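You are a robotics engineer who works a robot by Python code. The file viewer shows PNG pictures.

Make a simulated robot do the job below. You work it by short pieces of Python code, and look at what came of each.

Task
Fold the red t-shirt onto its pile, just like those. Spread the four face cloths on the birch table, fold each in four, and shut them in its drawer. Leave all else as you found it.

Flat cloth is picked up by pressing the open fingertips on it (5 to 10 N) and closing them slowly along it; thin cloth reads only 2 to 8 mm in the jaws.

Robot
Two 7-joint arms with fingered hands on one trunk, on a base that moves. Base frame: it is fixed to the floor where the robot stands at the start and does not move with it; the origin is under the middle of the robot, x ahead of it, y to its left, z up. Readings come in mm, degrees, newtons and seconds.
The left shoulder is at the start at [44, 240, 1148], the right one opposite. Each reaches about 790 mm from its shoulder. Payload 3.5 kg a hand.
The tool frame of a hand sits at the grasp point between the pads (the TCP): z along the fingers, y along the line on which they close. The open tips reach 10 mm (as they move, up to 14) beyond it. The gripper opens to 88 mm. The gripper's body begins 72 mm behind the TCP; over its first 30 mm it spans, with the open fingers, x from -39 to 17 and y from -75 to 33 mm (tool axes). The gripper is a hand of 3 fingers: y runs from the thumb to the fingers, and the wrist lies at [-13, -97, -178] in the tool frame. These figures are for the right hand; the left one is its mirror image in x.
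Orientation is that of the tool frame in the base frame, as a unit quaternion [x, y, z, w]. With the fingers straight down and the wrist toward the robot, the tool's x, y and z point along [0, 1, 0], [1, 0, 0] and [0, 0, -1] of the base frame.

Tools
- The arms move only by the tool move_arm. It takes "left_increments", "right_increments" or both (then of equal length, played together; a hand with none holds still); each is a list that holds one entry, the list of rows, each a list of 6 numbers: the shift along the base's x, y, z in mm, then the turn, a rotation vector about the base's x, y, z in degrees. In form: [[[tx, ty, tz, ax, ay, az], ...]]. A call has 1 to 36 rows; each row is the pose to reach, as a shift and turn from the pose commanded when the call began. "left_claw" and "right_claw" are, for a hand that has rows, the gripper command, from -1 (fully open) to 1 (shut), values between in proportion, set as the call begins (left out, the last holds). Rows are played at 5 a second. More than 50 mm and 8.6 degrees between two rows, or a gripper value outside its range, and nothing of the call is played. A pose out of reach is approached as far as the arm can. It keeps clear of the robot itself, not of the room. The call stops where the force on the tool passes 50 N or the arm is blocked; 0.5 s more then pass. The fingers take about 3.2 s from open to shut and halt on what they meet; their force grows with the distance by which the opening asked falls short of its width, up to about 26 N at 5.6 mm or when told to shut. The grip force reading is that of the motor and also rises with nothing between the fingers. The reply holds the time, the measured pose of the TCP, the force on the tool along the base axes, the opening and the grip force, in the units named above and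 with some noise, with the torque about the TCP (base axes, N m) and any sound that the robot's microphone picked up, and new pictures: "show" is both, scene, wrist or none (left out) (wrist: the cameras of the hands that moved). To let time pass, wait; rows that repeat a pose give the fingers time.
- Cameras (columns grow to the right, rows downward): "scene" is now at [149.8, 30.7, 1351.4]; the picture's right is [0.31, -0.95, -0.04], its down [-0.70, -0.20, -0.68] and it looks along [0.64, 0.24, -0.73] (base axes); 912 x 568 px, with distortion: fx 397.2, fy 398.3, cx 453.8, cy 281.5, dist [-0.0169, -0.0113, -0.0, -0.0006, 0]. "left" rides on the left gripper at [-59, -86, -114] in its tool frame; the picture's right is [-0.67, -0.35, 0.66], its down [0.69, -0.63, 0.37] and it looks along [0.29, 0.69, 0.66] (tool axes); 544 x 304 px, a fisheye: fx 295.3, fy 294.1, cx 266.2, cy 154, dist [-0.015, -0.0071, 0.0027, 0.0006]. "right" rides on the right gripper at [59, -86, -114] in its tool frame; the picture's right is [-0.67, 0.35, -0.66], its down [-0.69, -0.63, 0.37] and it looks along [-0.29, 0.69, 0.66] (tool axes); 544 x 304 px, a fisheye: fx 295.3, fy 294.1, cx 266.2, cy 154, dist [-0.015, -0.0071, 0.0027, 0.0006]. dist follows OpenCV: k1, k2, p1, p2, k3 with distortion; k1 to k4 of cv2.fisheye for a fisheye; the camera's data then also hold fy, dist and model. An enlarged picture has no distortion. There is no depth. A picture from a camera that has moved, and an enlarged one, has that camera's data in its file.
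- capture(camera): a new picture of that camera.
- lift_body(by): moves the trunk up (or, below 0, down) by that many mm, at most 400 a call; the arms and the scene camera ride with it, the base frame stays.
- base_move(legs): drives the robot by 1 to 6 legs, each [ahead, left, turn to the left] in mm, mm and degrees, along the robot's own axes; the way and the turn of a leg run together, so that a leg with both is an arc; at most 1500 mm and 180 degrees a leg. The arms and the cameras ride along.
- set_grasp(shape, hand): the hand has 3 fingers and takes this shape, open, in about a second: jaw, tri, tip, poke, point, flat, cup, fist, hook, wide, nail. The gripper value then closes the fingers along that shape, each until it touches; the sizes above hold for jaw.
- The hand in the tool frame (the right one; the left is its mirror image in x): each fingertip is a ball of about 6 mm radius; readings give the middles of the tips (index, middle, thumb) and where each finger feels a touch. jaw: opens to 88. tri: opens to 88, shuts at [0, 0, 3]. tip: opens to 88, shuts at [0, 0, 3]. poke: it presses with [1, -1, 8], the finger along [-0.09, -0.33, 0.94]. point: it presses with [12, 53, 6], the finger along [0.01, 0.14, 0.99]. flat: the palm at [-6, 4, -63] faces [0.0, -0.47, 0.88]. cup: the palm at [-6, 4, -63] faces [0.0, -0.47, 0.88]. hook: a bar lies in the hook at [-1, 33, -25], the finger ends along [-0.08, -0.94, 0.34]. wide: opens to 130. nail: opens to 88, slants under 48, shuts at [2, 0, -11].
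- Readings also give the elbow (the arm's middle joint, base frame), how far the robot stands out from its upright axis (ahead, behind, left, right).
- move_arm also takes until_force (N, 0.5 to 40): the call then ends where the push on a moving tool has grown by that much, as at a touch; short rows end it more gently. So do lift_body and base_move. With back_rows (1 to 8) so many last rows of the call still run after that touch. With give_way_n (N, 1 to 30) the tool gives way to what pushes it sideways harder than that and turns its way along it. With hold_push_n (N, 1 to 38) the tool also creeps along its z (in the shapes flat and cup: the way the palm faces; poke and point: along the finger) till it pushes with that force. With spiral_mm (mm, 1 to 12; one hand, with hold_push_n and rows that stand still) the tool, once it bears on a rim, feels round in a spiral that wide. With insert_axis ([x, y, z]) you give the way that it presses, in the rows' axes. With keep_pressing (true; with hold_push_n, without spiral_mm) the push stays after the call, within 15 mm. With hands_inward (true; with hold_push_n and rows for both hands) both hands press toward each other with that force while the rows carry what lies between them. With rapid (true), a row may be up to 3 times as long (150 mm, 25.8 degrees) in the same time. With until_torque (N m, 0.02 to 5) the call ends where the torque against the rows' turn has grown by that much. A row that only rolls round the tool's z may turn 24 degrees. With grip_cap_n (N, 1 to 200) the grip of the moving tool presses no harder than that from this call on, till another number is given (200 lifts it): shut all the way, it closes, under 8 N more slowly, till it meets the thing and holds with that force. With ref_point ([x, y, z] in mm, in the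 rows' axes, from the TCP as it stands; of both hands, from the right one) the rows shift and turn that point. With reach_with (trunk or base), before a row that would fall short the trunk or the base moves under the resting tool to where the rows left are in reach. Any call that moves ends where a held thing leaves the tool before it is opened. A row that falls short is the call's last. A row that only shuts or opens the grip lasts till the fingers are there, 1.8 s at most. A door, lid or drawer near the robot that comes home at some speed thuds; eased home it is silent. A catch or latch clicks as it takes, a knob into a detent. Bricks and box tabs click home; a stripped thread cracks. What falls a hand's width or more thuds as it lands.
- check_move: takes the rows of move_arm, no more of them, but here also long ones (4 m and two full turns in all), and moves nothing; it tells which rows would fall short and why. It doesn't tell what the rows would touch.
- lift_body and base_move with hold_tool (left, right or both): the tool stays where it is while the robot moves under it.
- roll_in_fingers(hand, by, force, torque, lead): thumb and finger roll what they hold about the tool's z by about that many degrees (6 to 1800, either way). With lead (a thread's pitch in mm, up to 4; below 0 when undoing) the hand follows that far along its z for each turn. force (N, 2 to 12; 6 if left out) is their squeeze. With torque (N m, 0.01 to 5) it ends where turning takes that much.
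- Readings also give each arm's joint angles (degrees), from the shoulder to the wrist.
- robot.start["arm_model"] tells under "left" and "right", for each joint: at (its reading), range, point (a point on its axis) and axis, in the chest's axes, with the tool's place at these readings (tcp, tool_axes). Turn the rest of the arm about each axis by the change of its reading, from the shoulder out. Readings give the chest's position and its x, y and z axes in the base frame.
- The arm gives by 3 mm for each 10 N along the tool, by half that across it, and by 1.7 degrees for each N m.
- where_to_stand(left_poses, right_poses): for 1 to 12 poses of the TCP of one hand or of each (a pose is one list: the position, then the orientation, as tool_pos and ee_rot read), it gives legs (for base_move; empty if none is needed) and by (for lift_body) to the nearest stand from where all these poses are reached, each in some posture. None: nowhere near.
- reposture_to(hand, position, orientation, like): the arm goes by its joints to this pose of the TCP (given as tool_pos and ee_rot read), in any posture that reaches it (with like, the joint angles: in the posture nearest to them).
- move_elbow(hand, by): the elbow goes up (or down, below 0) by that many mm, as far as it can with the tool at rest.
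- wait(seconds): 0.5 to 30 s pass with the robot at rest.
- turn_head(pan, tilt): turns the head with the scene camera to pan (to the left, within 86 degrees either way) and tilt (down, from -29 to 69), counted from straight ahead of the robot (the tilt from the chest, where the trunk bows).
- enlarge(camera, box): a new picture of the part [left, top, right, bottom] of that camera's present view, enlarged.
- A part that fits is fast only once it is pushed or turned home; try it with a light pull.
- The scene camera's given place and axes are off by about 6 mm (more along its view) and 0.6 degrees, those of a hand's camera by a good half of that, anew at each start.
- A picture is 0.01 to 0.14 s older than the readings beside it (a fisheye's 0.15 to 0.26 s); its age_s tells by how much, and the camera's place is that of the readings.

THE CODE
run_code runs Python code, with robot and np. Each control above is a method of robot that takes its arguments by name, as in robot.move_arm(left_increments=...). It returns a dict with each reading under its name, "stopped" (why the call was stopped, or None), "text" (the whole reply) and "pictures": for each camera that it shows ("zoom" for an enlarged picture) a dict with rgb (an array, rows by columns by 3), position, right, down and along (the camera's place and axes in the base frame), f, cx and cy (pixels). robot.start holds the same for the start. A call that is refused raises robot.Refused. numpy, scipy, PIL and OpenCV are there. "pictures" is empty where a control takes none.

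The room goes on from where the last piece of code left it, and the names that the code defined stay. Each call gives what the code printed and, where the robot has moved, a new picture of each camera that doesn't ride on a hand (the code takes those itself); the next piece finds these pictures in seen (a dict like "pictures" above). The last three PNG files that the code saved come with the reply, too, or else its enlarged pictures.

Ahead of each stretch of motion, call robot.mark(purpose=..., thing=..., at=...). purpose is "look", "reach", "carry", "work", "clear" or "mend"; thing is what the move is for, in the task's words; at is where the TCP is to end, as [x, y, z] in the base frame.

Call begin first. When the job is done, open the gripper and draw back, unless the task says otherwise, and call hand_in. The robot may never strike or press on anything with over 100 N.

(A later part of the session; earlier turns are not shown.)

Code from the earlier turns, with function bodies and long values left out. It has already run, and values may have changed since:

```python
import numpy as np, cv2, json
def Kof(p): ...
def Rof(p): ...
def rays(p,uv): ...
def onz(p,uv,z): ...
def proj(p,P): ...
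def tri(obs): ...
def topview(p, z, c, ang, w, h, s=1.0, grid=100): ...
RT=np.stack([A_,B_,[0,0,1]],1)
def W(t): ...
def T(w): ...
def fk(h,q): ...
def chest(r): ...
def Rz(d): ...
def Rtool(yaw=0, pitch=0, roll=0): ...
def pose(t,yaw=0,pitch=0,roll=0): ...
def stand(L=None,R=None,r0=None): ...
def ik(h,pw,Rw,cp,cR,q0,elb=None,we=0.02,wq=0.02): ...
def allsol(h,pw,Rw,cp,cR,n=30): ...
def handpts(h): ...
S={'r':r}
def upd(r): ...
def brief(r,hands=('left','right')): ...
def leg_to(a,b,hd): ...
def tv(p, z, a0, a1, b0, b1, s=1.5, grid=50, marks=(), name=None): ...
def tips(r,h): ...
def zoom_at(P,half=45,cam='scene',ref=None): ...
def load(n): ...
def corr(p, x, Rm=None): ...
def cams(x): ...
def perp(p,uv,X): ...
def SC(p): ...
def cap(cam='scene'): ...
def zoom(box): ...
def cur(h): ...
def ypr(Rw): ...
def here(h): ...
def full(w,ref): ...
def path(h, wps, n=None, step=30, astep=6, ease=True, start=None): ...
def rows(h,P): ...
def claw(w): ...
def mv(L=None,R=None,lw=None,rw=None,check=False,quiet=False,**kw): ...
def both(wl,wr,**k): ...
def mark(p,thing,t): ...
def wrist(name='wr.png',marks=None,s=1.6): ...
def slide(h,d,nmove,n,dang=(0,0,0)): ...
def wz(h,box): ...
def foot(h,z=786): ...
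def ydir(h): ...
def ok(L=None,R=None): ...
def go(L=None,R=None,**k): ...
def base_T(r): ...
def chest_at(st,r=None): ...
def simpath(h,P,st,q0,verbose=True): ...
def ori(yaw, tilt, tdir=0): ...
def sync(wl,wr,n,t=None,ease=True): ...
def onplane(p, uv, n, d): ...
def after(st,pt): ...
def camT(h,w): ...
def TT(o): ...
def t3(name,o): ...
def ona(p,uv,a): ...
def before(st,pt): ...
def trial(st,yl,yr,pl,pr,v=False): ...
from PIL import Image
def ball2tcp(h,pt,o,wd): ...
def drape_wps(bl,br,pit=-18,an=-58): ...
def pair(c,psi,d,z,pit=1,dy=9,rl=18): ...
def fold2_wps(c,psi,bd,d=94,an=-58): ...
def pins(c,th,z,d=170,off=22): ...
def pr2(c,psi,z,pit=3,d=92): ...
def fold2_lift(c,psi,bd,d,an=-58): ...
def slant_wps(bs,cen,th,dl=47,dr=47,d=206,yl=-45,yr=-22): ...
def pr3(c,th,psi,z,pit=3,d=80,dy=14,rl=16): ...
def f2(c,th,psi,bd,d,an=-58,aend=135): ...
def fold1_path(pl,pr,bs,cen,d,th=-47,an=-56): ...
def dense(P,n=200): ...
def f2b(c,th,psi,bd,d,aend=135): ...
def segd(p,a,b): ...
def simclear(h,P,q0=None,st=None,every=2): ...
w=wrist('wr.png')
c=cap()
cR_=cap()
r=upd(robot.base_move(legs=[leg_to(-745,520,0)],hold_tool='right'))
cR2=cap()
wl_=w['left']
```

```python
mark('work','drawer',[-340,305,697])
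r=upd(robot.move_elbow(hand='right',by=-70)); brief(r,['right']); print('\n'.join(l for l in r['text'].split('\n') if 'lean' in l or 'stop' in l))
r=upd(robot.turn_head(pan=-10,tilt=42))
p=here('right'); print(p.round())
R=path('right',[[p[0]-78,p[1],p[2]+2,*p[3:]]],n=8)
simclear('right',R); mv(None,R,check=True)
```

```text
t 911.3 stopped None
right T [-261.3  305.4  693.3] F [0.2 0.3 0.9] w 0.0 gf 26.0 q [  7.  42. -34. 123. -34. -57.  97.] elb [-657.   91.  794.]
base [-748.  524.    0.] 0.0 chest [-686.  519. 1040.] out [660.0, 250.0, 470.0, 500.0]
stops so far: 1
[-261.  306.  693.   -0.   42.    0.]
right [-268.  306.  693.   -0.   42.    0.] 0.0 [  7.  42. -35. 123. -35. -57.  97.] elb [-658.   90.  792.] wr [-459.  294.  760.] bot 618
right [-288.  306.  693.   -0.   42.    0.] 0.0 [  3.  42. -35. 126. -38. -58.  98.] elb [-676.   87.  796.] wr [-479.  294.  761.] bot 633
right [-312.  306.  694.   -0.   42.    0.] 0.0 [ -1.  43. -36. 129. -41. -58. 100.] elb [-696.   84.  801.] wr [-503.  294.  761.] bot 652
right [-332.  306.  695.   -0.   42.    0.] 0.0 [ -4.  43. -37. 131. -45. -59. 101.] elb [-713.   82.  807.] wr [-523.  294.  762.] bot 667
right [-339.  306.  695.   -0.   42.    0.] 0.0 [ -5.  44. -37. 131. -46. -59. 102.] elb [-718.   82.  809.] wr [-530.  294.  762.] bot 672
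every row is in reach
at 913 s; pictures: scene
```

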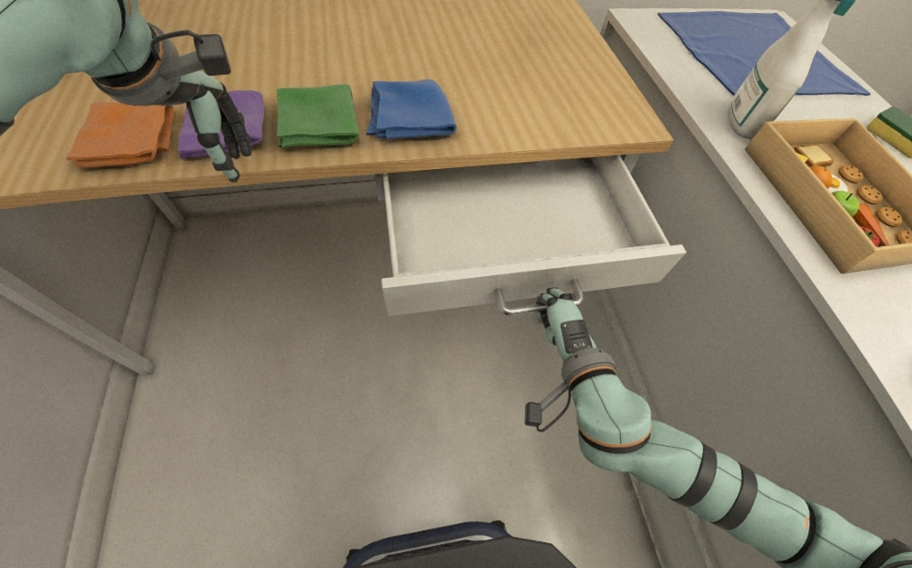

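```python
r=mv(None,R,give_way_n=8,until_force=22)
w=wrist('wr.png')
```

```text
t 916.6 stopped None
right T [-336.3  304.6  692.8] F [13.7  0.9 -5.1] w 0.0 gf 25.5 q [ -6.  43. -35. 131. -46. -57. 100.] elb [-726.   87.  809.]
base [-748.  524.    0.] 0.0 chest [-685.  519. 1040.] out [670.0, 250.0, 470.0, 510.0]
  > ["right joints allow a turn about the tool's z of: [70.0, -310.0]", 'stops so far: 1']
at 917 s; pictures: scene, wr.png
```

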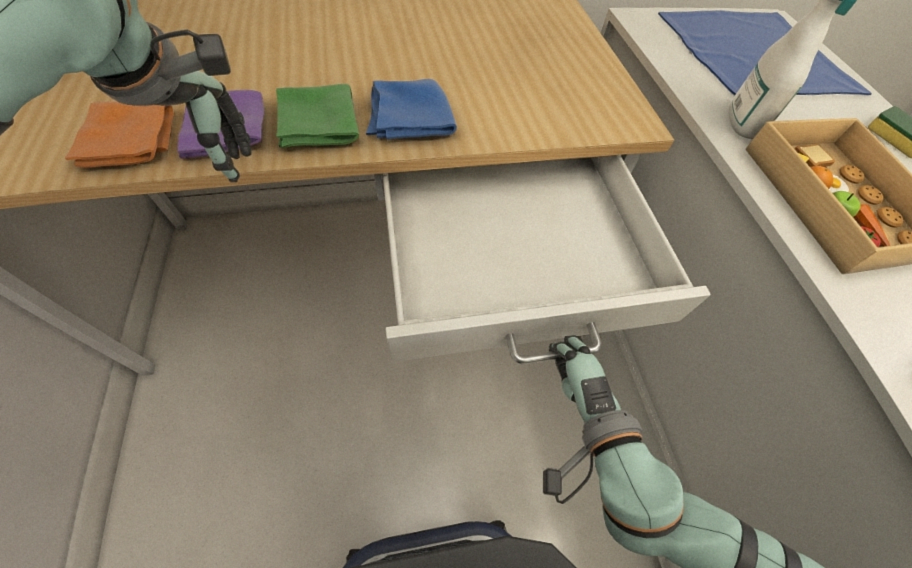

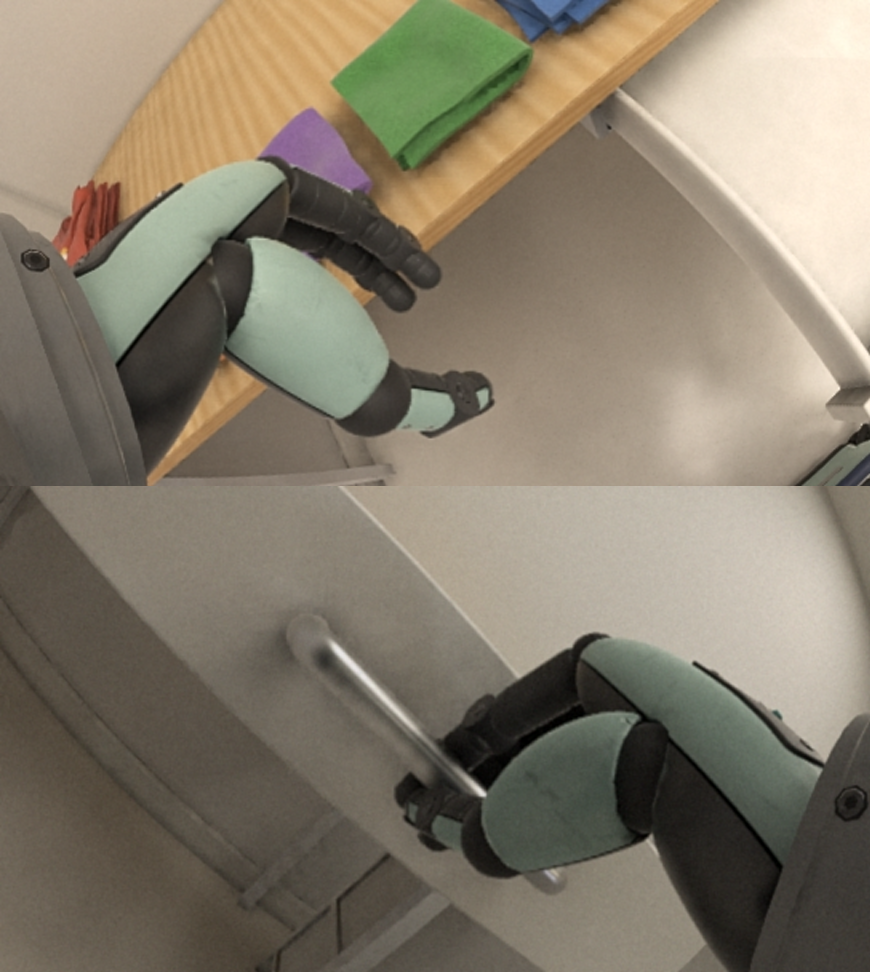

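```python
p=here('right'); print(p.round())
R=path('right',[[p[0]-14,p[1],p[2]+24,0,42,0],[p[0]-22,p[1],780,0,32,0],[-270,300,850,0,15,0],[-190,290,875,0,0,0]],n=14)
q=simclear('right',R); mv(None,R,check=True)
stP=np.array([-470,790,0.])
for h,b_,q0 in (('right',458,q),('right',615,q),('left',762,S['r']['left_joint angles']),('left',912,S['r']['left_joint angles'])):
    p0=np.r_[after(stP,(R[-1] if h=='right' else here('left'))[:3]),(R[-1] if h=='right' else here('left'))[3:]]
    simclear(h,path(h,[[142,b_,850,0,-20,0],[142,b_,800,0,-20,0]],n=8,start=p0),q0,stP,every=7)
```

```text
[-336.  305.  693.   -0.   42.    0.]
right [-344.  305.  703.   -0.   42.    0.] 0.0 [ -7.  43. -35. 134. -45. -58.  99.] elb [-727.   83.  811.] wr [-535.  292.  771.] bot 675
right [-354.  305.  737.    0.   40.    0.] 0.0 [ -8.  45. -34. 142. -36. -63.  93.] elb [-729.   73.  821.] wr [-543.  292.  810.] bot 682
right [-358.  305.  782.    0.   32.    0.] 47.5 [-21. -21.  -3. 142.  25. -44. -20.] elb [-786.  388.  784.] wr [-517.  300.  830.] bot 666
right [-330.  303.  818.    0.   24.    0.] 67.4 [  8.  -8.   0. 142.  19. -85.  19.] elb [-665.  322.  731.] wr [-436.  299.  902.] bot 606
right [-278.  301.  846.    0.   16.    0.] 22.5 [  29.   15.    1.  142.   51. -128.   61.] elb [-540.  218.  749.] wr [-396.  288.  987.] bot 571
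right [-237.  297.  863.    0.    9.    0.] 0.0 [  41.    7.    8.  136.   64. -150.   67.] elb [-487.  264.  767.] wr [-360.  284. 1024.] bot 544
right [-203.  292.  873.    0.    2.    0.] 0.0 [  51.    2.   16.  124.   68. -162.   68.] elb [-445.  299.  795.] wr [-307.  279. 1046.] bot 507
right [-190.  290.  875.    0.   -0.    0.] 0.1 [  56.   -2.   21.  120.   62. -162.   61.] elb [-432.  325.  809.] wr [-287.  277. 1053.] bot 494
right hand would fall short: row 4, 5, 6, 7, 8, 9, 10, 11, 12, 13, 14 (row 4: joint 4 at its end (1 is at the shoulder); short by 19.0 mm and 4.0 degrees; another posture of the arm reaches the last pose; with reach_with the robot looks for a place from which the rows are in reach)
right [ 99. 537. 875.   0.  -4.   0.] 0.1 [  62.   -6.   30.  115.   54. -162.   51.] elb [-137.  614.  831.] wr [  14.  524. 1059.] bot 654
right [142. 458. 800.   0. -20.   0.] 0.0 [  64.    9.   35.   84.   48. -146.   38.] elb [-112.  540.  847.] wr [ 112.  445. 1000.] bot 588
right [ 99. 568. 875.   0.  -4.   0.] 0.0 [  61.   -7.   25.  114.   54. -162.   56.] elb [-143.  621.  828.] wr [  15.  555. 1059.] bot 686
right [142. 615. 800.   0. -20.   0.] 0.0 [  64.   -4.   20.   87.   45. -147.   56.] elb [-127.  611.  841.] wr [ 112.  602. 1000.] bot 736
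left [140. 904. 903.   0. -13.  -5.] 0.0 [  88.   50.  -50.   93.  102. -110.   95.] elb [ -78. 1154. 1019.] wr [  87.  931. 1097.] bot 1066
left [142. 762. 800.   0. -20.   0.] 0.0 [  92.   22.  -60.   68.   92. -105.   94.] elb [ -50. 1012.  982.] wr [ 112.  775. 1000.] bot 913
left [140. 930. 896.   0. -14.  -5.] 0.0 [  85.   53.  -48.   94.  102. -109.   92.] elb [ -88. 1171. 1014.] wr [  88.  957. 1090.] bot 1091
left [142. 912. 800.   0. -20.   0.] 0.0 [  81.   44.  -53.   86.   95. -106.   87.] elb [ -79. 1138.  970.] wr [ 112.  925. 1000.] bot 1061
at 917 s; pictures: scene
```

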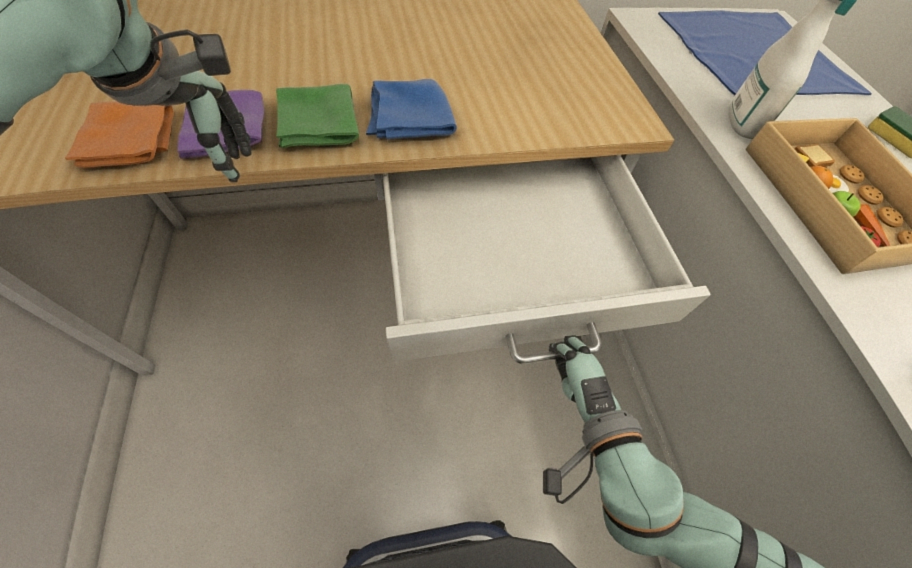

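```python
p=here('right'); st0=base_T(S['r'])
p1=np.array([p[0]-16,p[1],p[2]+27,0,42,0])
for stP in (np.array([-470,790,0.]),np.array([-520,790,0.])):
    q=np.array(S['r']['right_joint angles'],float)
    for u in np.linspace(0,1,6): q=simclear('right',[p1],q,st0+(stP-st0)*u)
    R=path('right',[[-365,305,775,0,38,0],[-280,320,860,0,22,0],[-60,400,890,0,0,0],[142,458,850,0,-20,0],[142,458,800,0,-20,0]],n=20,start=p1)
    simclear('right',R,q,stP,every=2); print()
```

```text
right [-352.  305.  720.    0.   42.    0.] 0.0 [ -9.  44. -35. 137. -44. -59.  98.] elb [-733.   78.  817.] wr [-543.  292.  787.] bot 682
right [-352.  305.  720.    0.   42.    0.] 0.0 [-25.  55. -29. 140. -58. -56. 116.] elb [-725.   95.  890.] wr [-543.  292.  787.] bot 682
right [-352.  305.  720.    0.   42.    0.] 0.0 [-41.  65. -23. 137. -74. -60. 141.] elb [-689.  125.  970.] wr [-543.  292.  787.] bot 682
right [-352.  305.  720.    0.   42.    0.] 0.0 [-55.  72. -18. 131. -84. -70. 164.] elb [-636.  171. 1031.] wr [-543.  292.  787.] bot 682
right [-352.  305.  720.    0.   42.    0.] 22.2 [-64.  69. -14. 126. -88. -73. 170.] elb [-601.  237. 1056.] wr [-529.  323.  791.] bot 690
right [-352.  305.  720.    0.   42.    0.] 57.4 [-64.  71. -19. 121. -84. -82. 170.] elb [-539.  286. 1059.] wr [-506.  365.  785.] bot 675
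right [-360.  305.  740.    0.   41.    0.] 66.2 [-64.  77. -24. 123. -79. -90. 170.] elb [-518.  275. 1067.] wr [-513.  371.  796.] bot 651
right [-363.  305.  788.    0.   37.    0.] 84.6 [ -64.   89.  -35.  131.  -68. -105.  170.] elb [-464.  256. 1085.] wr [-519.  388.  835.] bot 598
right [-316.  313.  841.    0.   27.    0.] 103.7 [ -64.  102.  -37.  142.  -56. -113.  170.] elb [-397.  248. 1101.] wr [-488.  401.  875.] bot 542
right [-250.  328.  868.    0.   18.    0.] 129.8 [ -64.  109.  -24.  142.  -46. -104.  170.] elb [-358.  250. 1104.] wr [-429.  387.  862.] bot 517
right [-174.  357.  882.    0.   10.    0.] 60.3 [ 57. 145. -92. 142. -62. -11. 170.] elb [-438.  326. 1223.] wr [-259.  319.  998.] bot 515
right [-91. 389. 889.   0.   3.   0.] 10.2 [ 48. 145. -59. 142.  79. -14.  54.] elb [-407.  338. 1246.] wr [-187.  366. 1064.] bot 528
right [ -5. 417. 888.   0.  -5.   0.] 0.1 [ 44. 117. -32. 128.  98. -55.  62.] elb [-325.  270. 1156.] wr [ -84.  404. 1074.] bot 504
right [ 88. 443. 876.   0. -15.   0.] 0.0 [ 68.  84. -43. 104. 106. -93.  66.] elb [-204.  280. 1045.] wr [  39.  431. 1072.] bot 455
right [138. 457. 857.   0. -20.   0.] 0.0 [  76.   71.  -47.   87.  107. -100.   63.] elb [-149.  319. 1021.] wr [ 106.  444. 1057.] bot 470
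right [142. 458. 823.   0. -20.   0.] 0.0 [ 73.  69. -48.  85. 103. -96.  61.] elb [-147.  322. 1004.] wr [ 112.  445. 1024.] bot 473
right [142. 458. 800.   0. -20.   0.] 0.0 [ 71.  67. -48.  85. 100. -93.  59.] elb [-148.  323.  993.] wr [ 112.  445. 1000.] bot 475

right [-352.  305.  720.    0.   42.    0.] 0.0 [ -9.  44. -35. 137. -44. -59.  98.] elb [-733.   78.  817.] wr [-543.  292.  787.] bot 682
right [-352.  305.  720.    0.   42.    0.] 0.0 [-23.  54. -28. 139. -56. -55. 114.] elb [-730.   96.  884.] wr [-543.  292.  787.] bot 682
right [-352.  305.  720.    0.   42.    0.] 0.0 [-38.  64. -21. 137. -70. -57. 137.] elb [-705.  127.  957.] wr [-543.  292.  787.] bot 682
right [-352.  305.  720.    0.   42.    0.] 0.0 [-52.  71. -15. 132. -81. -64. 160.] elb [-663.  170. 1018.] wr [-543.  292.  787.] bot 682
right [-352.  305.  720.    0.   42.    0.] 12.4 [-62.  67.  -7. 126. -90. -64. 170.] elb [-645.  239. 1047.] wr [-535.  310.  792.] bot 687
right [-352.  305.  720.    0.   42.    0.] 43.2 [-64.  68.  -8. 122. -87. -69. 170.] elb [-600.  293. 1054.] wr [-514.  349.  786.] bot 697
right [-360.  305.  740.    0.   41.    0.] 54.3 [-64.  74. -13. 124. -81. -78. 170.] elb [-576.  279. 1062.] wr [-520.  356.  791.] bot 700
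right [-363.  305.  788.    0.   37.    0.] 77.4 [-64.  89. -25. 132. -65. -98. 170.] elb [-507.  254. 1084.] wr [-525.  376.  825.] bot 630
right [-316.  313.  841.    0.   27.    0.] 104.1 [ -64.  104.  -25.  142.  -49. -107.  170.] elb [-433.  248. 1100.] wr [-491.  394.  859.] bot 569
right [-250.  328.  868.    0.   18.    0.] 130.5 [-64. 111. -11. 142. -37. -98. 170.] elb [-388.  252. 1105.] wr [-423.  389.  855.] bot 539
right [-174.  357.  882.    0.   10.    0.] 24.9 [ 67. 145. -87. 142.  43.  -8.  69.] elb [-503.  320. 1208.] wr [-279.  331. 1028.] bot 535
right [-91. 389. 889.   0.   3.   0.] 0.0 [ 27. 145. -39. 136.  55. -11.  85.] elb [-401.  351. 1263.] wr [-197.  377. 1062.] bot 541
right [ -5. 417. 888.   0.  -5.   0.] 0.1 [ -5. 140.   1. 114. 112. -28.  47.] elb [-315.  348. 1236.] wr [ -84.  404. 1074.] bot 537
right [ 88. 443. 876.   0. -15.   0.] 0.1 [-48. 145.  49.  80. 130. -54.  39.] elb [-224.  365. 1167.] wr [  39.  431. 1072.] bot 532
right [138. 457. 857.   0. -20.   0.] 36.2 [-64. 145.  70.  73. 124. -63.  41.] elb [-211.  358. 1128.] wr [  59.  431. 1063.] bot 524
right [142. 458. 823.   0. -20.   0.] 47.5 [-64. 145.  65.  76. 123. -56.  41.] elb [-212.  357. 1126.] wr [  51.  429. 1035.] bot 523
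right [142. 458. 800.   0. -20.   0.] 54.3 [-64. 145.  62.  78. 121. -51.  41.] elb [-212.  356. 1125.] wr [  44.  427. 1016.] bot 523
at 917 s; pictures: none, as the robot has not moved
```

```python
for wp in ([[p[0]-15,305,p[2]+26,0,42,0],[-352,345,745,-14,44,0],[-335,385,785,-22,42,0],[-250,395,830,-14,25,0],[-150,380,875,0,0,0]],
           [[p[0]-15,305,p[2]+26,0,42,0],[-350,335,745,-20,46,0],[-330,350,782,-30,46,0],[-240,360,820,-16,30,0],[-150,350,875,0,0,0]]):
    R=path('right',wp,n=18)
    simclear('right',R,every=2); mv(None,R,check=True)
```

```text
right [-345.  305.  706.   -0.   42.    0.] 0.0 [ -7.  43. -35. 134. -45. -58.  99.] elb [-728.   82.  812.] wr [-536.  292.  773.] bot 676
right [-352.  310.  727.   -2.   42.    0.] 0.0 [ -8.  42. -36. 138. -43. -62.  96.] elb [-734.   88.  809.] wr [-543.  303.  793.] bot 688
right [-352.  340.  742.  -13.   44.    0.] 0.0 [ -6.  26. -42. 137. -49. -74.  91.] elb [-740.  163.  764.] wr [-543.  370.  802.] bot 732
right [-341.  379.  775.  -21.   43.    0.] 0.0 [ -1.   9. -46. 135. -51. -86.  82.] elb [-719.  252.  737.] wr [-525.  436.  840.] bot 766
right [-305.  391.  806.  -20.   37.    0.] 0.0 [  8.  -1. -39. 137. -36. -91.  68.] elb [-673.  300.  729.] wr [-482.  442.  891.] bot 743
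right [-251.  395.  829.  -14.   25.    0.] 0.0 [  22.  -12.  -22.  134.  -12. -102.   50.] elb [-600.  357.  740.] wr [-413.  423.  949.] bot 685
right [-212.  393.  848.   -9.   16.    0.] 0.0 [  37.  -19.   -5.  128.    3. -113.   41.] elb [-538.  397.  770.] wr [-355.  404.  992.] bot 637
right [-180.  389.  863.   -5.    8.    0.] 0.0 [  51.  -21.    9.  119.   12. -123.   37.] elb [-486.  416.  805.] wr [-303.  387. 1024.] bot 595
right [-158.  383.  872.   -1.    2.    0.] 0.0 [  61.  -20.   20.  111.   18. -131.   36.] elb [-451.  420.  834.] wr [-262.  373. 1046.] bot 563
right [-150.  380.  875.    0.   -0.    0.] 0.0 [  65.  -20.   23.  108.   20. -133.   36.] elb [-439.  420.  845.] wr [-247.  367. 1053.] bot 552
every row is in reach
right [-346.  305.  708.   -0.   42.    0.] 0.0 [ -8.  44. -35. 135. -45. -58.  99.] elb [-728.   81.  813.] wr [-537.  292.  775.] bot 677
right [-351.  308.  727.   -2.   43.    0.] 0.0 [ -8.  42. -36. 138. -44. -62.  96.] elb [-735.   89.  808.] wr [-543.  303.  792.] bot 689
right [-351.  326.  737.  -14.   45.    0.] 0.0 [ -7.  27. -40. 136. -51. -73.  94.] elb [-744.  158.  768.] wr [-542.  362.  793.] bot 726
right [-339.  346.  771.  -28.   46.    0.] 0.0 [ -2.   9. -42. 133. -56. -86.  88.] elb [-726.  251.  738.] wr [-516.  428.  825.] bot 755
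right [-293.  356.  801.  -25.   41.    0.] 0.0 [  7.   3. -36. 135. -41. -88.  73.] elb [-672.  281.  728.] wr [-470.  427.  871.] bot 723
right [-237.  360.  821.  -16.   29.    0.] 0.0 [ 21.  -3. -19. 134.  -9. -97.  54.] elb [-597.  309.  731.] wr [-406.  394.  929.] bot 658
right [-200.  359.  841.   -9.   19.    0.] 0.0 [  35.   -9.   -4.  129.   10. -111.   44.] elb [-532.  345.  754.] wr [-351.  371.  976.] bot 607
right [-173.  356.  858.   -4.   10.    0.] 0.0 [  49.  -13.    9.  121.   22. -124.   40.] elb [-477.  373.  790.] wr [-300.  354. 1015.] bot 565
right [-155.  352.  870.   -1.    3.    0.] 0.0 [  60.  -14.   19.  113.   27. -134.   39.] elb [-441.  388.  824.] wr [-261.  342. 1043.] bot 535
right [-150.  350.  875.   -0.   -0.    0.] 0.0 [  63.  -14.   23.  109.   29. -138.   39.] elb [-429.  392.  837.] wr [-247.  337. 1053.] bot 525
every row is in reach
at 917 s; pictures: scene
```

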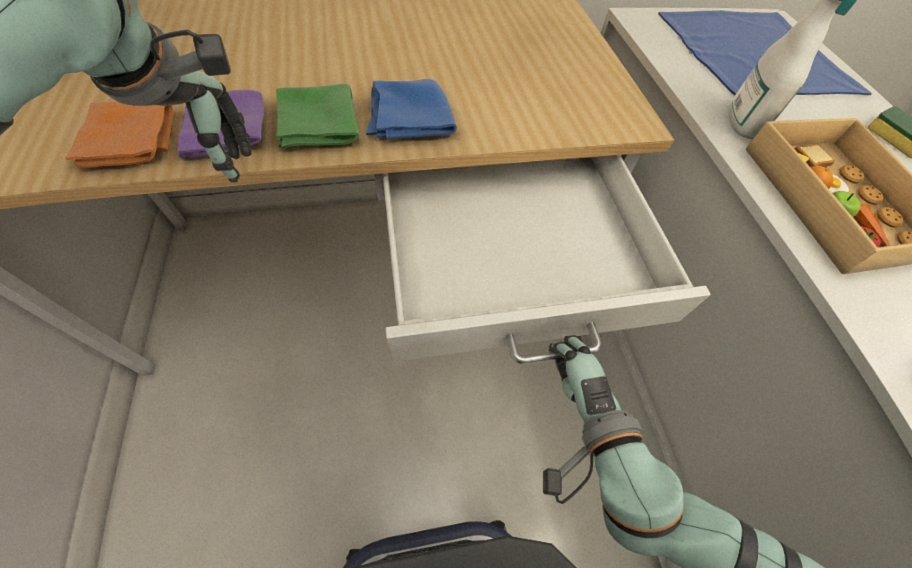

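```python
mark('clear','drawer',[-150,350,880])
r=mv(None,slide('right',[0,0,2],3,5),rw=34)
p=here('right')
wp=[[p[0]-15,305,p[2]+27,0,42,0],[-352,333,748,-20,46,0],[-330,348,785,-30,46,0],[-240,355,825,-16,30,0],[-150,335,880,0,0,0]]
R=path('right',wp,n=17)
r=go(None,R)
w=wrist('wr.png')
```

```text
t 920.1 stopped None
right T [-340.7  305.6  698.9] F [ 1.2  0.8 -1.3] w 34.0 gf 0.0 q [ -7.  43. -35. 132. -46. -57. 100.] elb [-729.   87.  810.]
base [-748.  524.    0.] 0.0 chest [-688.  520. 1040.] out [660.0, 260.0, 470.0, 510.0]
  > ["right joints allow a turn about the tool's z of: [70.0, -310.0]", 'stops so far: 1']
t 924.4 stopped None
right T [-149.7  335.5  879.7] F [ 0.7  1.  -3. ] w 34.0 gf 0.1 q [  58.    9.    6.  110.   64. -150.   71.] elb [-414.  282.  827.]
base [-748.  524.    0.] 0.0 chest [-686.  520. 1040.] out [660.0, 250.0, 470.0, 300.0]
  > ["right joints allow a turn about the tool's z of: [80.0, -130.0]", 'stops so far: 1']
at 924 s; pictures: scene, wr.png
```

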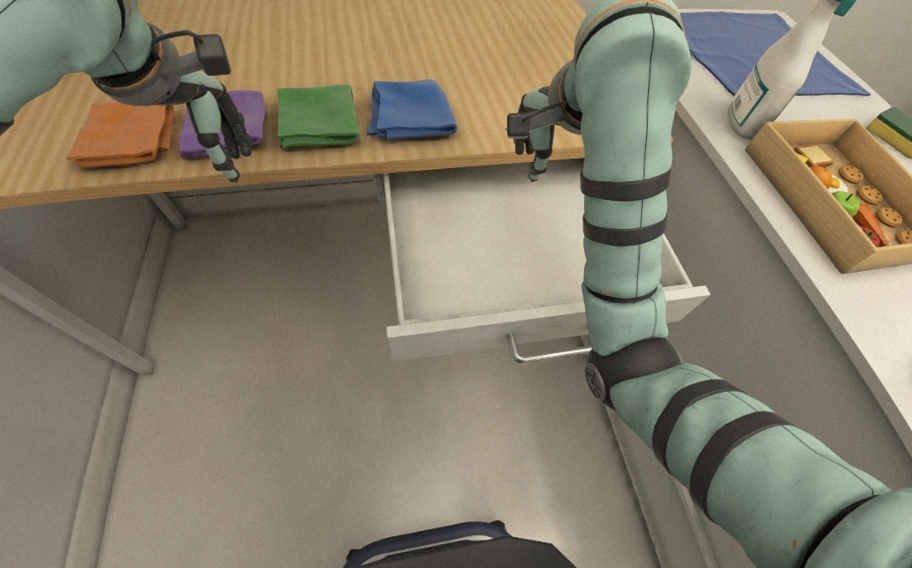

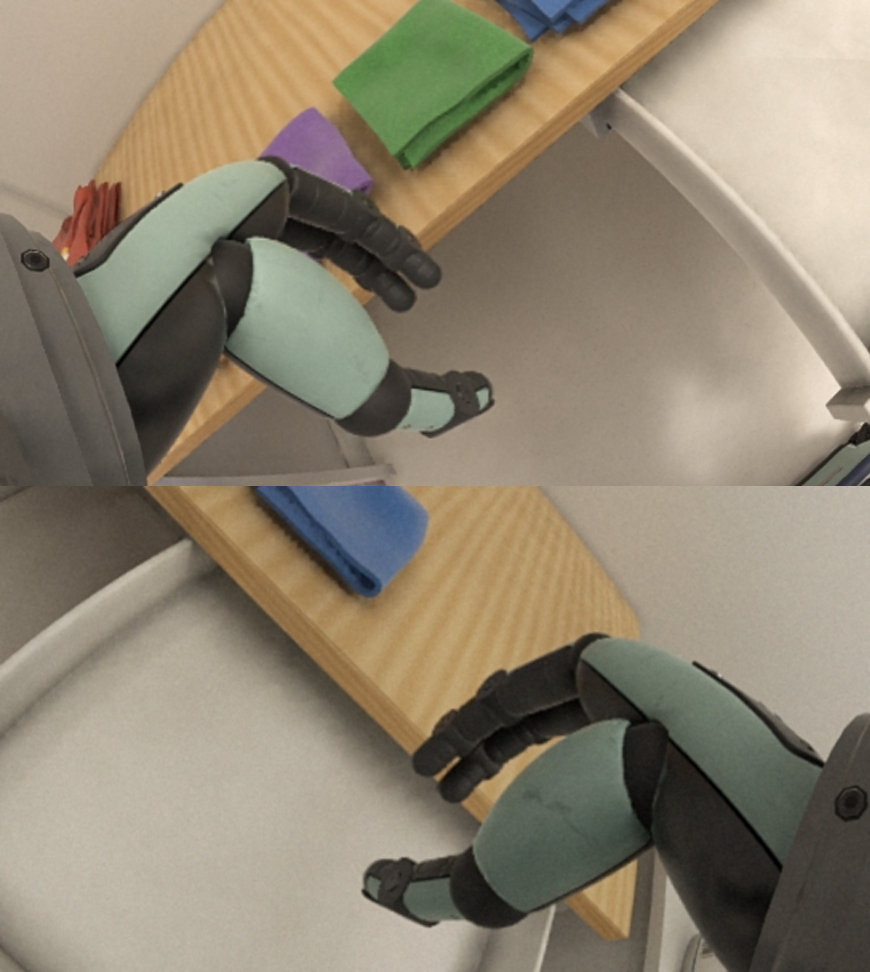

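```python
stP=np.array([-470,790,0.])
mark('reach','blue face cloth',after(stP,here('right')[:3]))
r=upd(robot.move_elbow(hand='right',by=165)); brief(r,['right'])
r=upd(robot.base_move(legs=[leg_to(*stP)])); brief(r); print('\n'.join(l for l in r['text'].split('\n') if 'lean' in l or 'stop' in l))
c=cap(); tv(c,800,-60,260,350,1050,s=1.8,name='tv.png')
w=wrist('wr.png')
```

```text
t 926.0 stopped None
right T [-149.7  335.2  879.8] F [ 1.2  2.  -1.2] w 34.0 gf 0.1 q [  76.   61.  -45.  111.   85. -104.   93.] elb [-403.   87.  996.]
base [-748.  524.    0.] 0.0 chest [-685.  520. 1039.] out [660.0, 250.0, 470.0, 500.0]
t 928.8 stopped None
left T [143.2 938.2 904. ] F [ 0.3 -0.1 -1.8] w 38.2 gf 0.1 q [  85.   55.  -47.   97.  102. -108.   92.] elb [ -93. 1184. 1017.]
right T [132.  602.7 879.6] F [-0.6  1.7 -2.4] w 34.0 gf 0.0 q [  76.   61.  -45.  111.   85. -104.   93.] elb [-122.  355.  996.]
base [-464.  791.    0.] -0.1 chest [-403.  788. 1039.] out [670.0, 250.0, 470.0, 500.0]
stops so far: 1
at 929 s; pictures: scene, tv.png, wr.png
```

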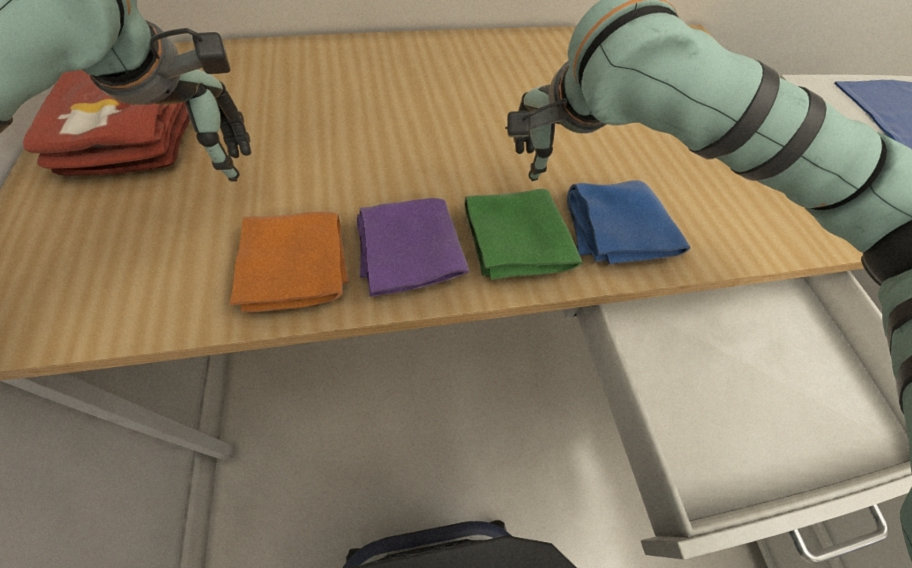

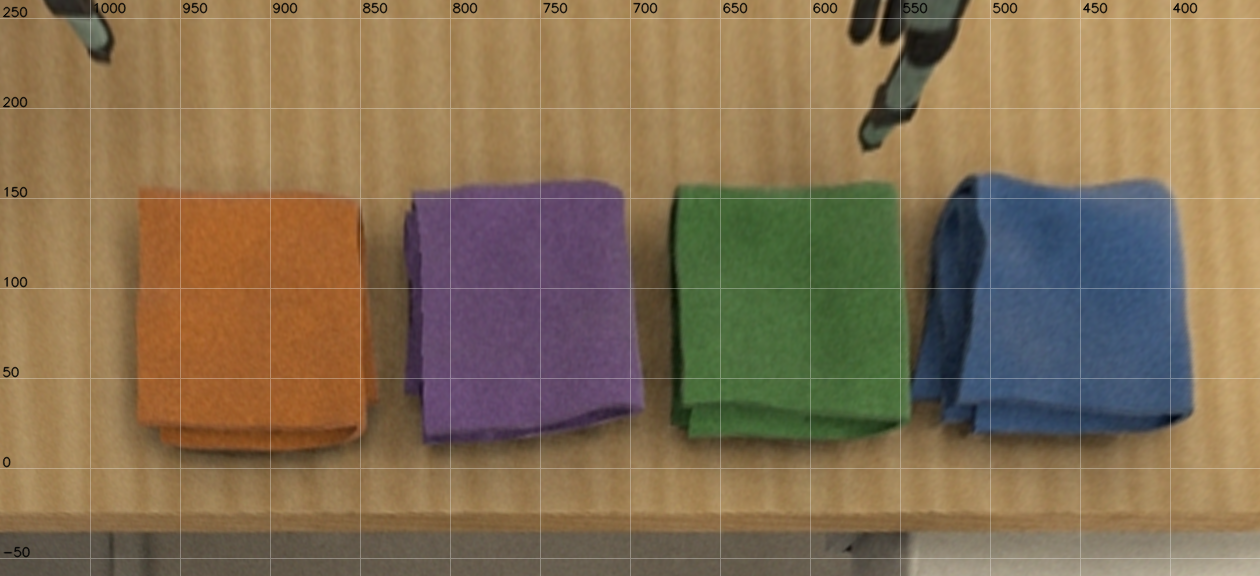

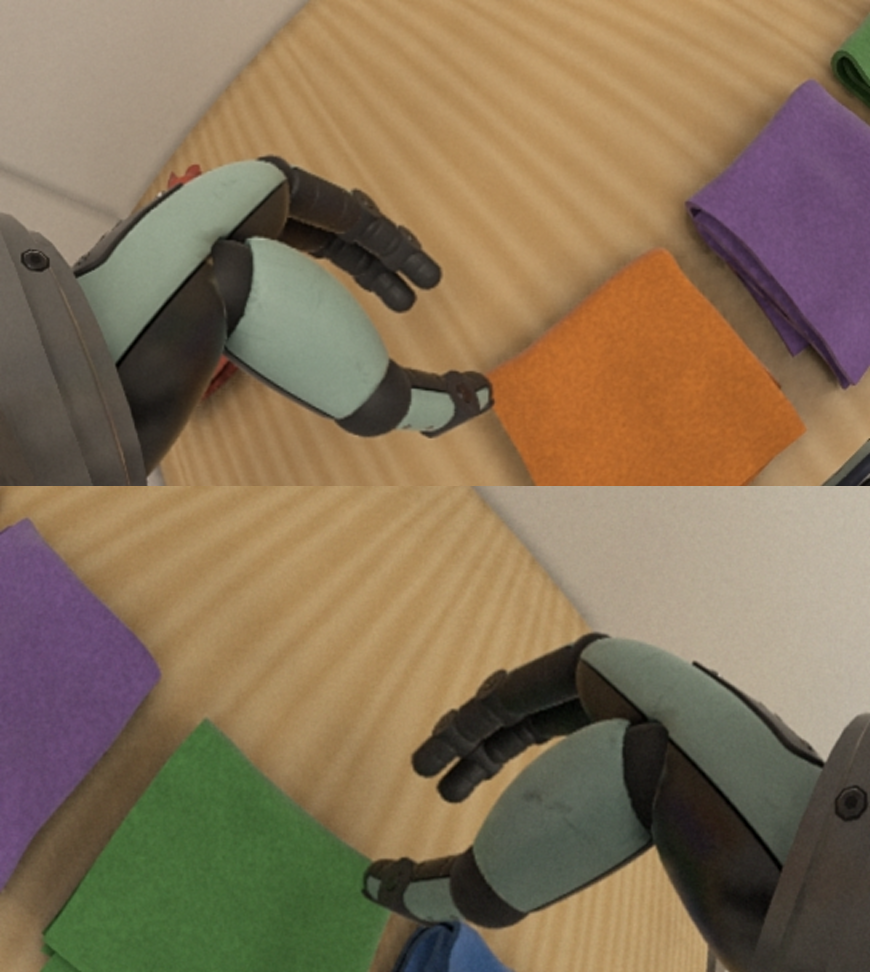

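```python
zg=wz('left',[484,0,544,80]); zp=wz('left',[410,100,544,250]); zs_=zoom([440,165,700,300]); zs2=zoom([215,185,485,325])
Image.fromarray(np.hstack([cv2.resize(zg['rgb'],None,fx=544/zg['rgb'].shape[0],fy=544/zg['rgb'].shape[0]),cv2.resize(zp['rgb'],None,fx=544/zp['rgb'].shape[0],fy=544/zp['rgb'].shape[0])])).save('z2.png'); print(zg['rgb'].shape,zp['rgb'].shape)
Image.fromarray(zs_['rgb']).save('z.png'); Image.fromarray(zs2['rgb']).save('z3.png')
```

```text
(544, 544, 3) (544, 544, 3)
at 929 s; pictures: z2.png, z.png, z3.png
```

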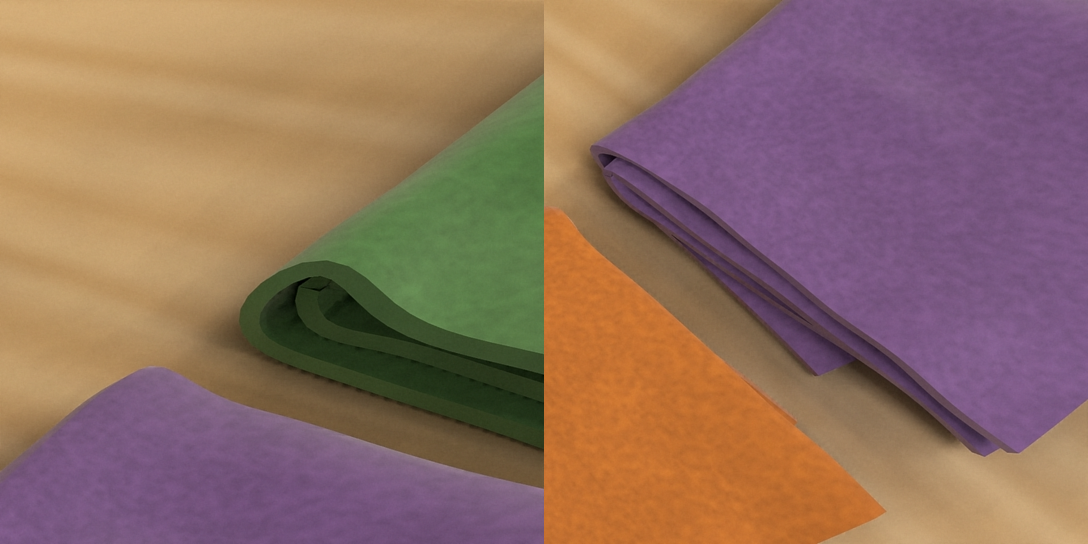

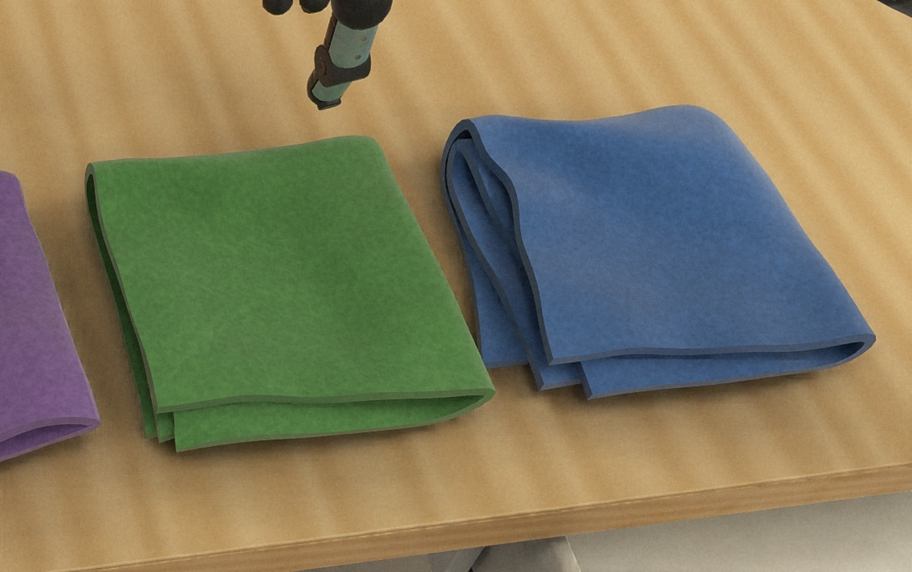

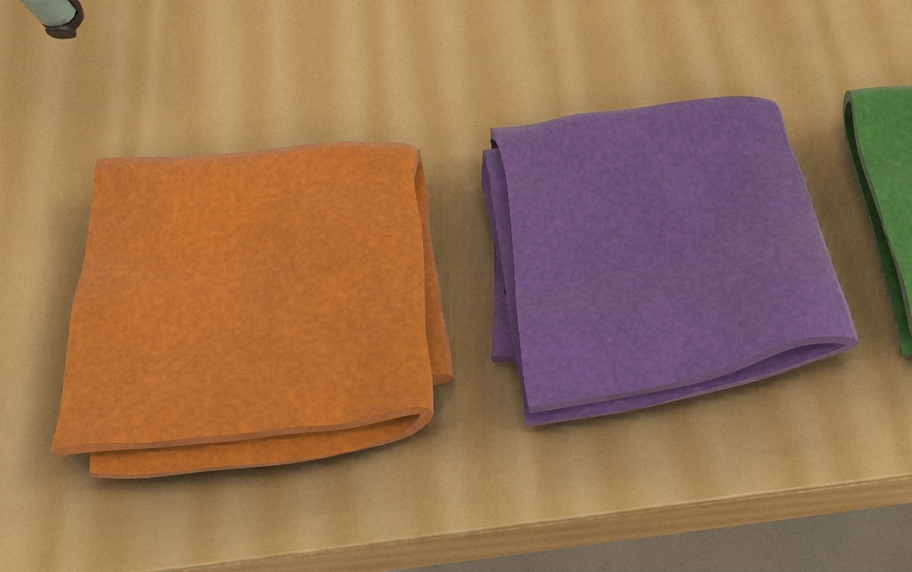

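```python
def onb(p,uv,b):
    d=rays(p,uv)@RT; o=T(np.array(p['position'],float)); t=(b-o[1])/d[:,1]; return o+d*t[:,None]
t3('green top of loop',[(zg,(300,264)),(zs_,(92,163))])
for b_ in (672,678): print(b_,onb(zg,[(241,318),(262,285),(322,262),(360,277),(410,315),(470,338),(543,350),(297,297),(315,278),(275,365),(400,402),(543,447)],b_).round()[:,[0,2]].tolist())
t3('purple top',[(zp,(50,147)),(zs2,(492,129))]); t3('purple inner',[(zp,(60,171)),(zs2,(484,151))]); t3('purple low corner',[(zp,(273,375)),(zs2,(492,361))]); t3('purple top corner',[(zp,(475,452)),(zs2,(531,410))])
t3('orange NR',[(w['left'],(805/1.6,430/1.6)),(zs2,(431,412))]); t3('orange FR',[(w['left'],(665/1.6,249/1.6)),(zs2,(417,147))])
t3('green FL',[(w['right'],(207/1.6,(718-486)/1.6)),(zs_,(91,163))])
for nm,cam,uv in (('orange',w['left'],[(500/1.6,368/1.6),(560/1.6,322/1.6),(610/1.6,278/1.6)]),('green',w['right'],[(207/1.6,232/1.6),(270/1.6,303/1.6),(330/1.6,347/1.6),(365/1.6,368/1.6)])):
    print(nm,T(onz(cam,uv,798)).round()[:,:2].tolist())
```

```text
green top of loop [151. 673. 806.] [0. 0.]
672 [[155.0, 784.0], [155.0, 796.0], [148.0, 806.0], [139.0, 805.0], [127.0, 800.0], [115.0, 799.0], [104.0, 801.0], [147.0, 795.0], [147.0, 802.0], [141.0, 774.0], [115.0, 777.0], [89.0, 778.0]]
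678 [[153.0, 791.0], [153.0, 802.0], [146.0, 813.0], [138.0, 812.0], [126.0, 806.0], [114.0, 805.0], [104.0, 808.0], [145.0, 802.0], [145.0, 808.0], [140.0, 781.0], [114.0, 784.0], [89.0, 785.0]]
purple top [157. 821. 795.] [0.3 0.3]
purple inner [148. 825. 792.] [0.3 0.3]
purple low corner [ 56. 827. 777.] [0.4 0.4]
purple top corner [ 22. 813. 795.] [0.3 0.3]
orange NR [ 25. 848. 796.] [0.2 0.2]
orange FR [144. 849. 802.] [0.1 0.1]
green FL [149. 675. 808.] [0.5 0.5]
orange [[152.0, 957.0], [152.0, 916.0], [153.0, 881.0]]
green [[155.0, 676.0], [150.0, 632.0], [154.0, 596.0], [157.0, 575.0]]
at 929 s; pictures: none, as the robot has not moved
```

```python
def straddle(b,a_nose,inside,wd,zf=789,zt=802):
    # thumb 'inside' mm in front of the nose at height zt, finger tips at height zf behind it
    Lw=wd+12; pit=-np.degrees(np.arcsin((zt-zf)/Lw)); ca,sa=np.cos(np.radians(pit)),np.sin(np.radians(pit))
    mid=np.array([a_nose-inside+Lw/2*ca,(zf+zt)/2]); tcp=mid-2.5*np.array([sa,-ca])
    return np.array([tcp[0],b,tcp[1],0,pit,0])
gR=straddle(616,152,29,34); gL=straddle(914,152,39,45,zt=801.5); print(gR.round(1),gL.round(1))
up=np.array([3,0,30,0,0,0])
mark('reach','orange and green face cloths',gL)
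L,R=sync([gL+up],[gR+up],n=7)
r=go(L,R,lw=45,rw=34)
w=wrist('wr.png',marks=np.vstack([foot('left',790)+[-3,0,0],foot('right',790)+[-3,0,0]]))
print(T(tips(r,'left')).round(1),T(tips(r,'right')).round(1))
fm=[tuple(x[:2]+[-3,0]) for x in np.vstack([foot('left'),foot('right')])]
a=tv(w['left'],797,40,220,820,1010,s=3,marks=fm); b=tv(w['right'],799,40,220,520,710,s=3,marks=fm)
Image.fromarray(np.hstack([a,b])).save('tv.png')
```

```text
[145.8 616.  797.9   0.  -16.4   0. ] [141.4 914.  797.7   0.  -12.7   0. ]
t 930.7 stopped None
left T [143.6 913.4 828.4] F [ 0.3 -1.8 -0.4] w 44.3 gf 0.1 q [  82.   48.  -53.   95.   91. -106.   92.] elb [ -82. 1157.  982.]
right T [148.2 615.5 828.7] F [ 1.4 -0.4 -1.5] w 34.0 gf 0.1 q [  79.   52.  -50.   92.   96. -106.   85.] elb [-94. 396. 983.]
base [-464.  791.    0.] -0.1 chest [-404.  787. 1039.] out [670.0, 250.0, 440.0, 460.0]
  > ["left joints allow a turn about the tool's z of: [120.0, -90.0]", "right joints allow a turn about the tool's z of: [90.0, -110.0]", 'stops so far: 1']
[[170.5 908.8 820.1]
 [170.3 922.7 819. ]
 [115.  913.3 832.8]] [[169.3 620.6 819.5]
 [169.5 607.1 819.4]
 [124.2 615.7 832.3]]
at 931 s; pictures: scene, wr.png, tv.png
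```

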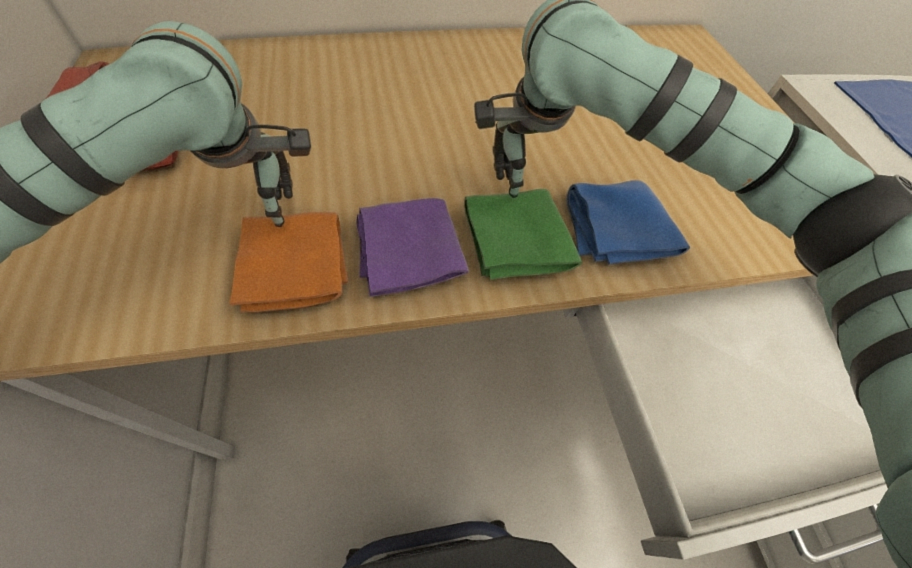

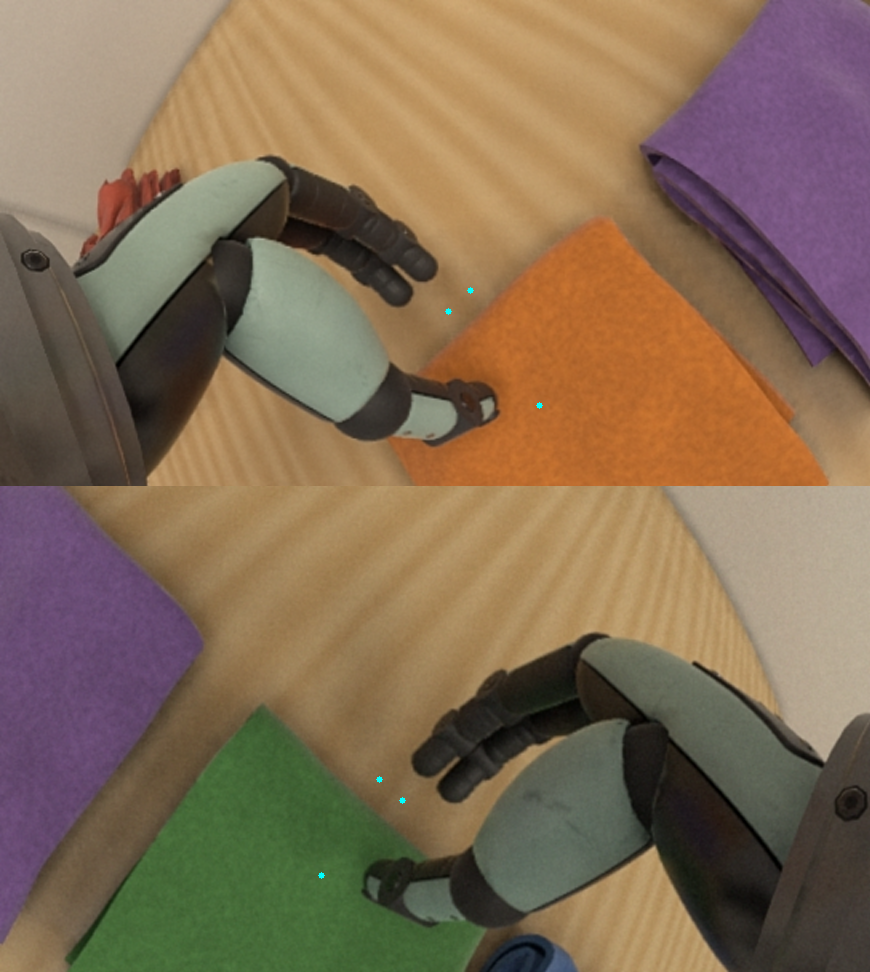

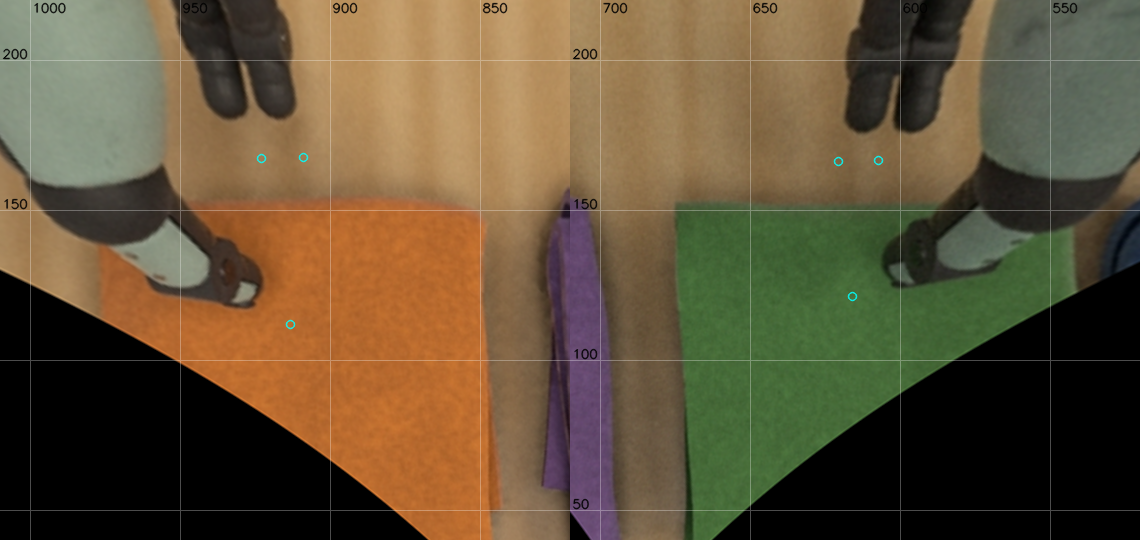

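```python
L,R=sync([gL],[gR],n=4)
r=go(L,R)
w=wrist('a.png')
def scoop(h,wd,n=10,frac=0.8):
    p=here(h); pit=np.radians(p[4]); y=np.array([np.cos(pit),0,np.sin(pit)])
    k=np.minimum(np.arange(1,n+1)*2.75,wd/2-1)*frac
    return p+np.c_[-k[:,None]*y,np.zeros((n,3))]
L,R=scoop('left',45),scoop('right',34)
mark('carry','orange and green face cloths',L[-1])
r=mv(L,R,lw=0,rw=0)
w=wrist('wr.png')
zg=wz('left',[464,0,544,100]); Image.fromarray(zg['rgb']).save('z2.png')
```

```text
t 932.0 stopped None
left T [141.3 914.5 798. ] F [ 0.5 -1.5  1.8] w 44.3 gf 0.1 q [  78.   47.  -54.   94.   86. -103.   91.] elb [ -87. 1158.  965.]
right T [145.8 616.4 798.4] F [2.1 1.3 1.4] w 34.0 gf 0.1 q [  76.   51.  -50.   92.   91. -103.   84.] elb [-98. 397. 966.]
base [-464.  791.    0.] -0.1 chest [-404.  787. 1039.] out [670.0, 250.0, 440.0, 460.0]
  > ["left joints allow a turn about the tool's z of: [110.0, -90.0]", "right joints allow a turn about the tool's z of: [100.0, -110.0]", 'stops so far: 1']
t 934.5 stopped None
left T [124.1 914.6 802.4] F [-0.2 -1.3  1.8] w 0.0 gf 26.0 q [  78.   49.  -54.   99.   88. -104.   95.] elb [ -91. 1166.  968.]
right T [133.2 615.8 801.8] F [2.5 1.  0.3] w 0.0 gf 26.2 q [  76.   52.  -50.   95.   92. -104.   86.] elb [-102.  389.  969.]
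base [-464.  791.    0.] -0.1 chest [-405.  787. 1039.] out [650.0, 250.0, 450.0, 470.0]
  > ["left joints allow a turn about the tool's z of: [130.0, -90.0]", "right joints allow a turn about the tool's z of: [90.0, -110.0]", 'stops so far: 1']
at 935 s; pictures: scene, a.png, wr.png, z2.png
```

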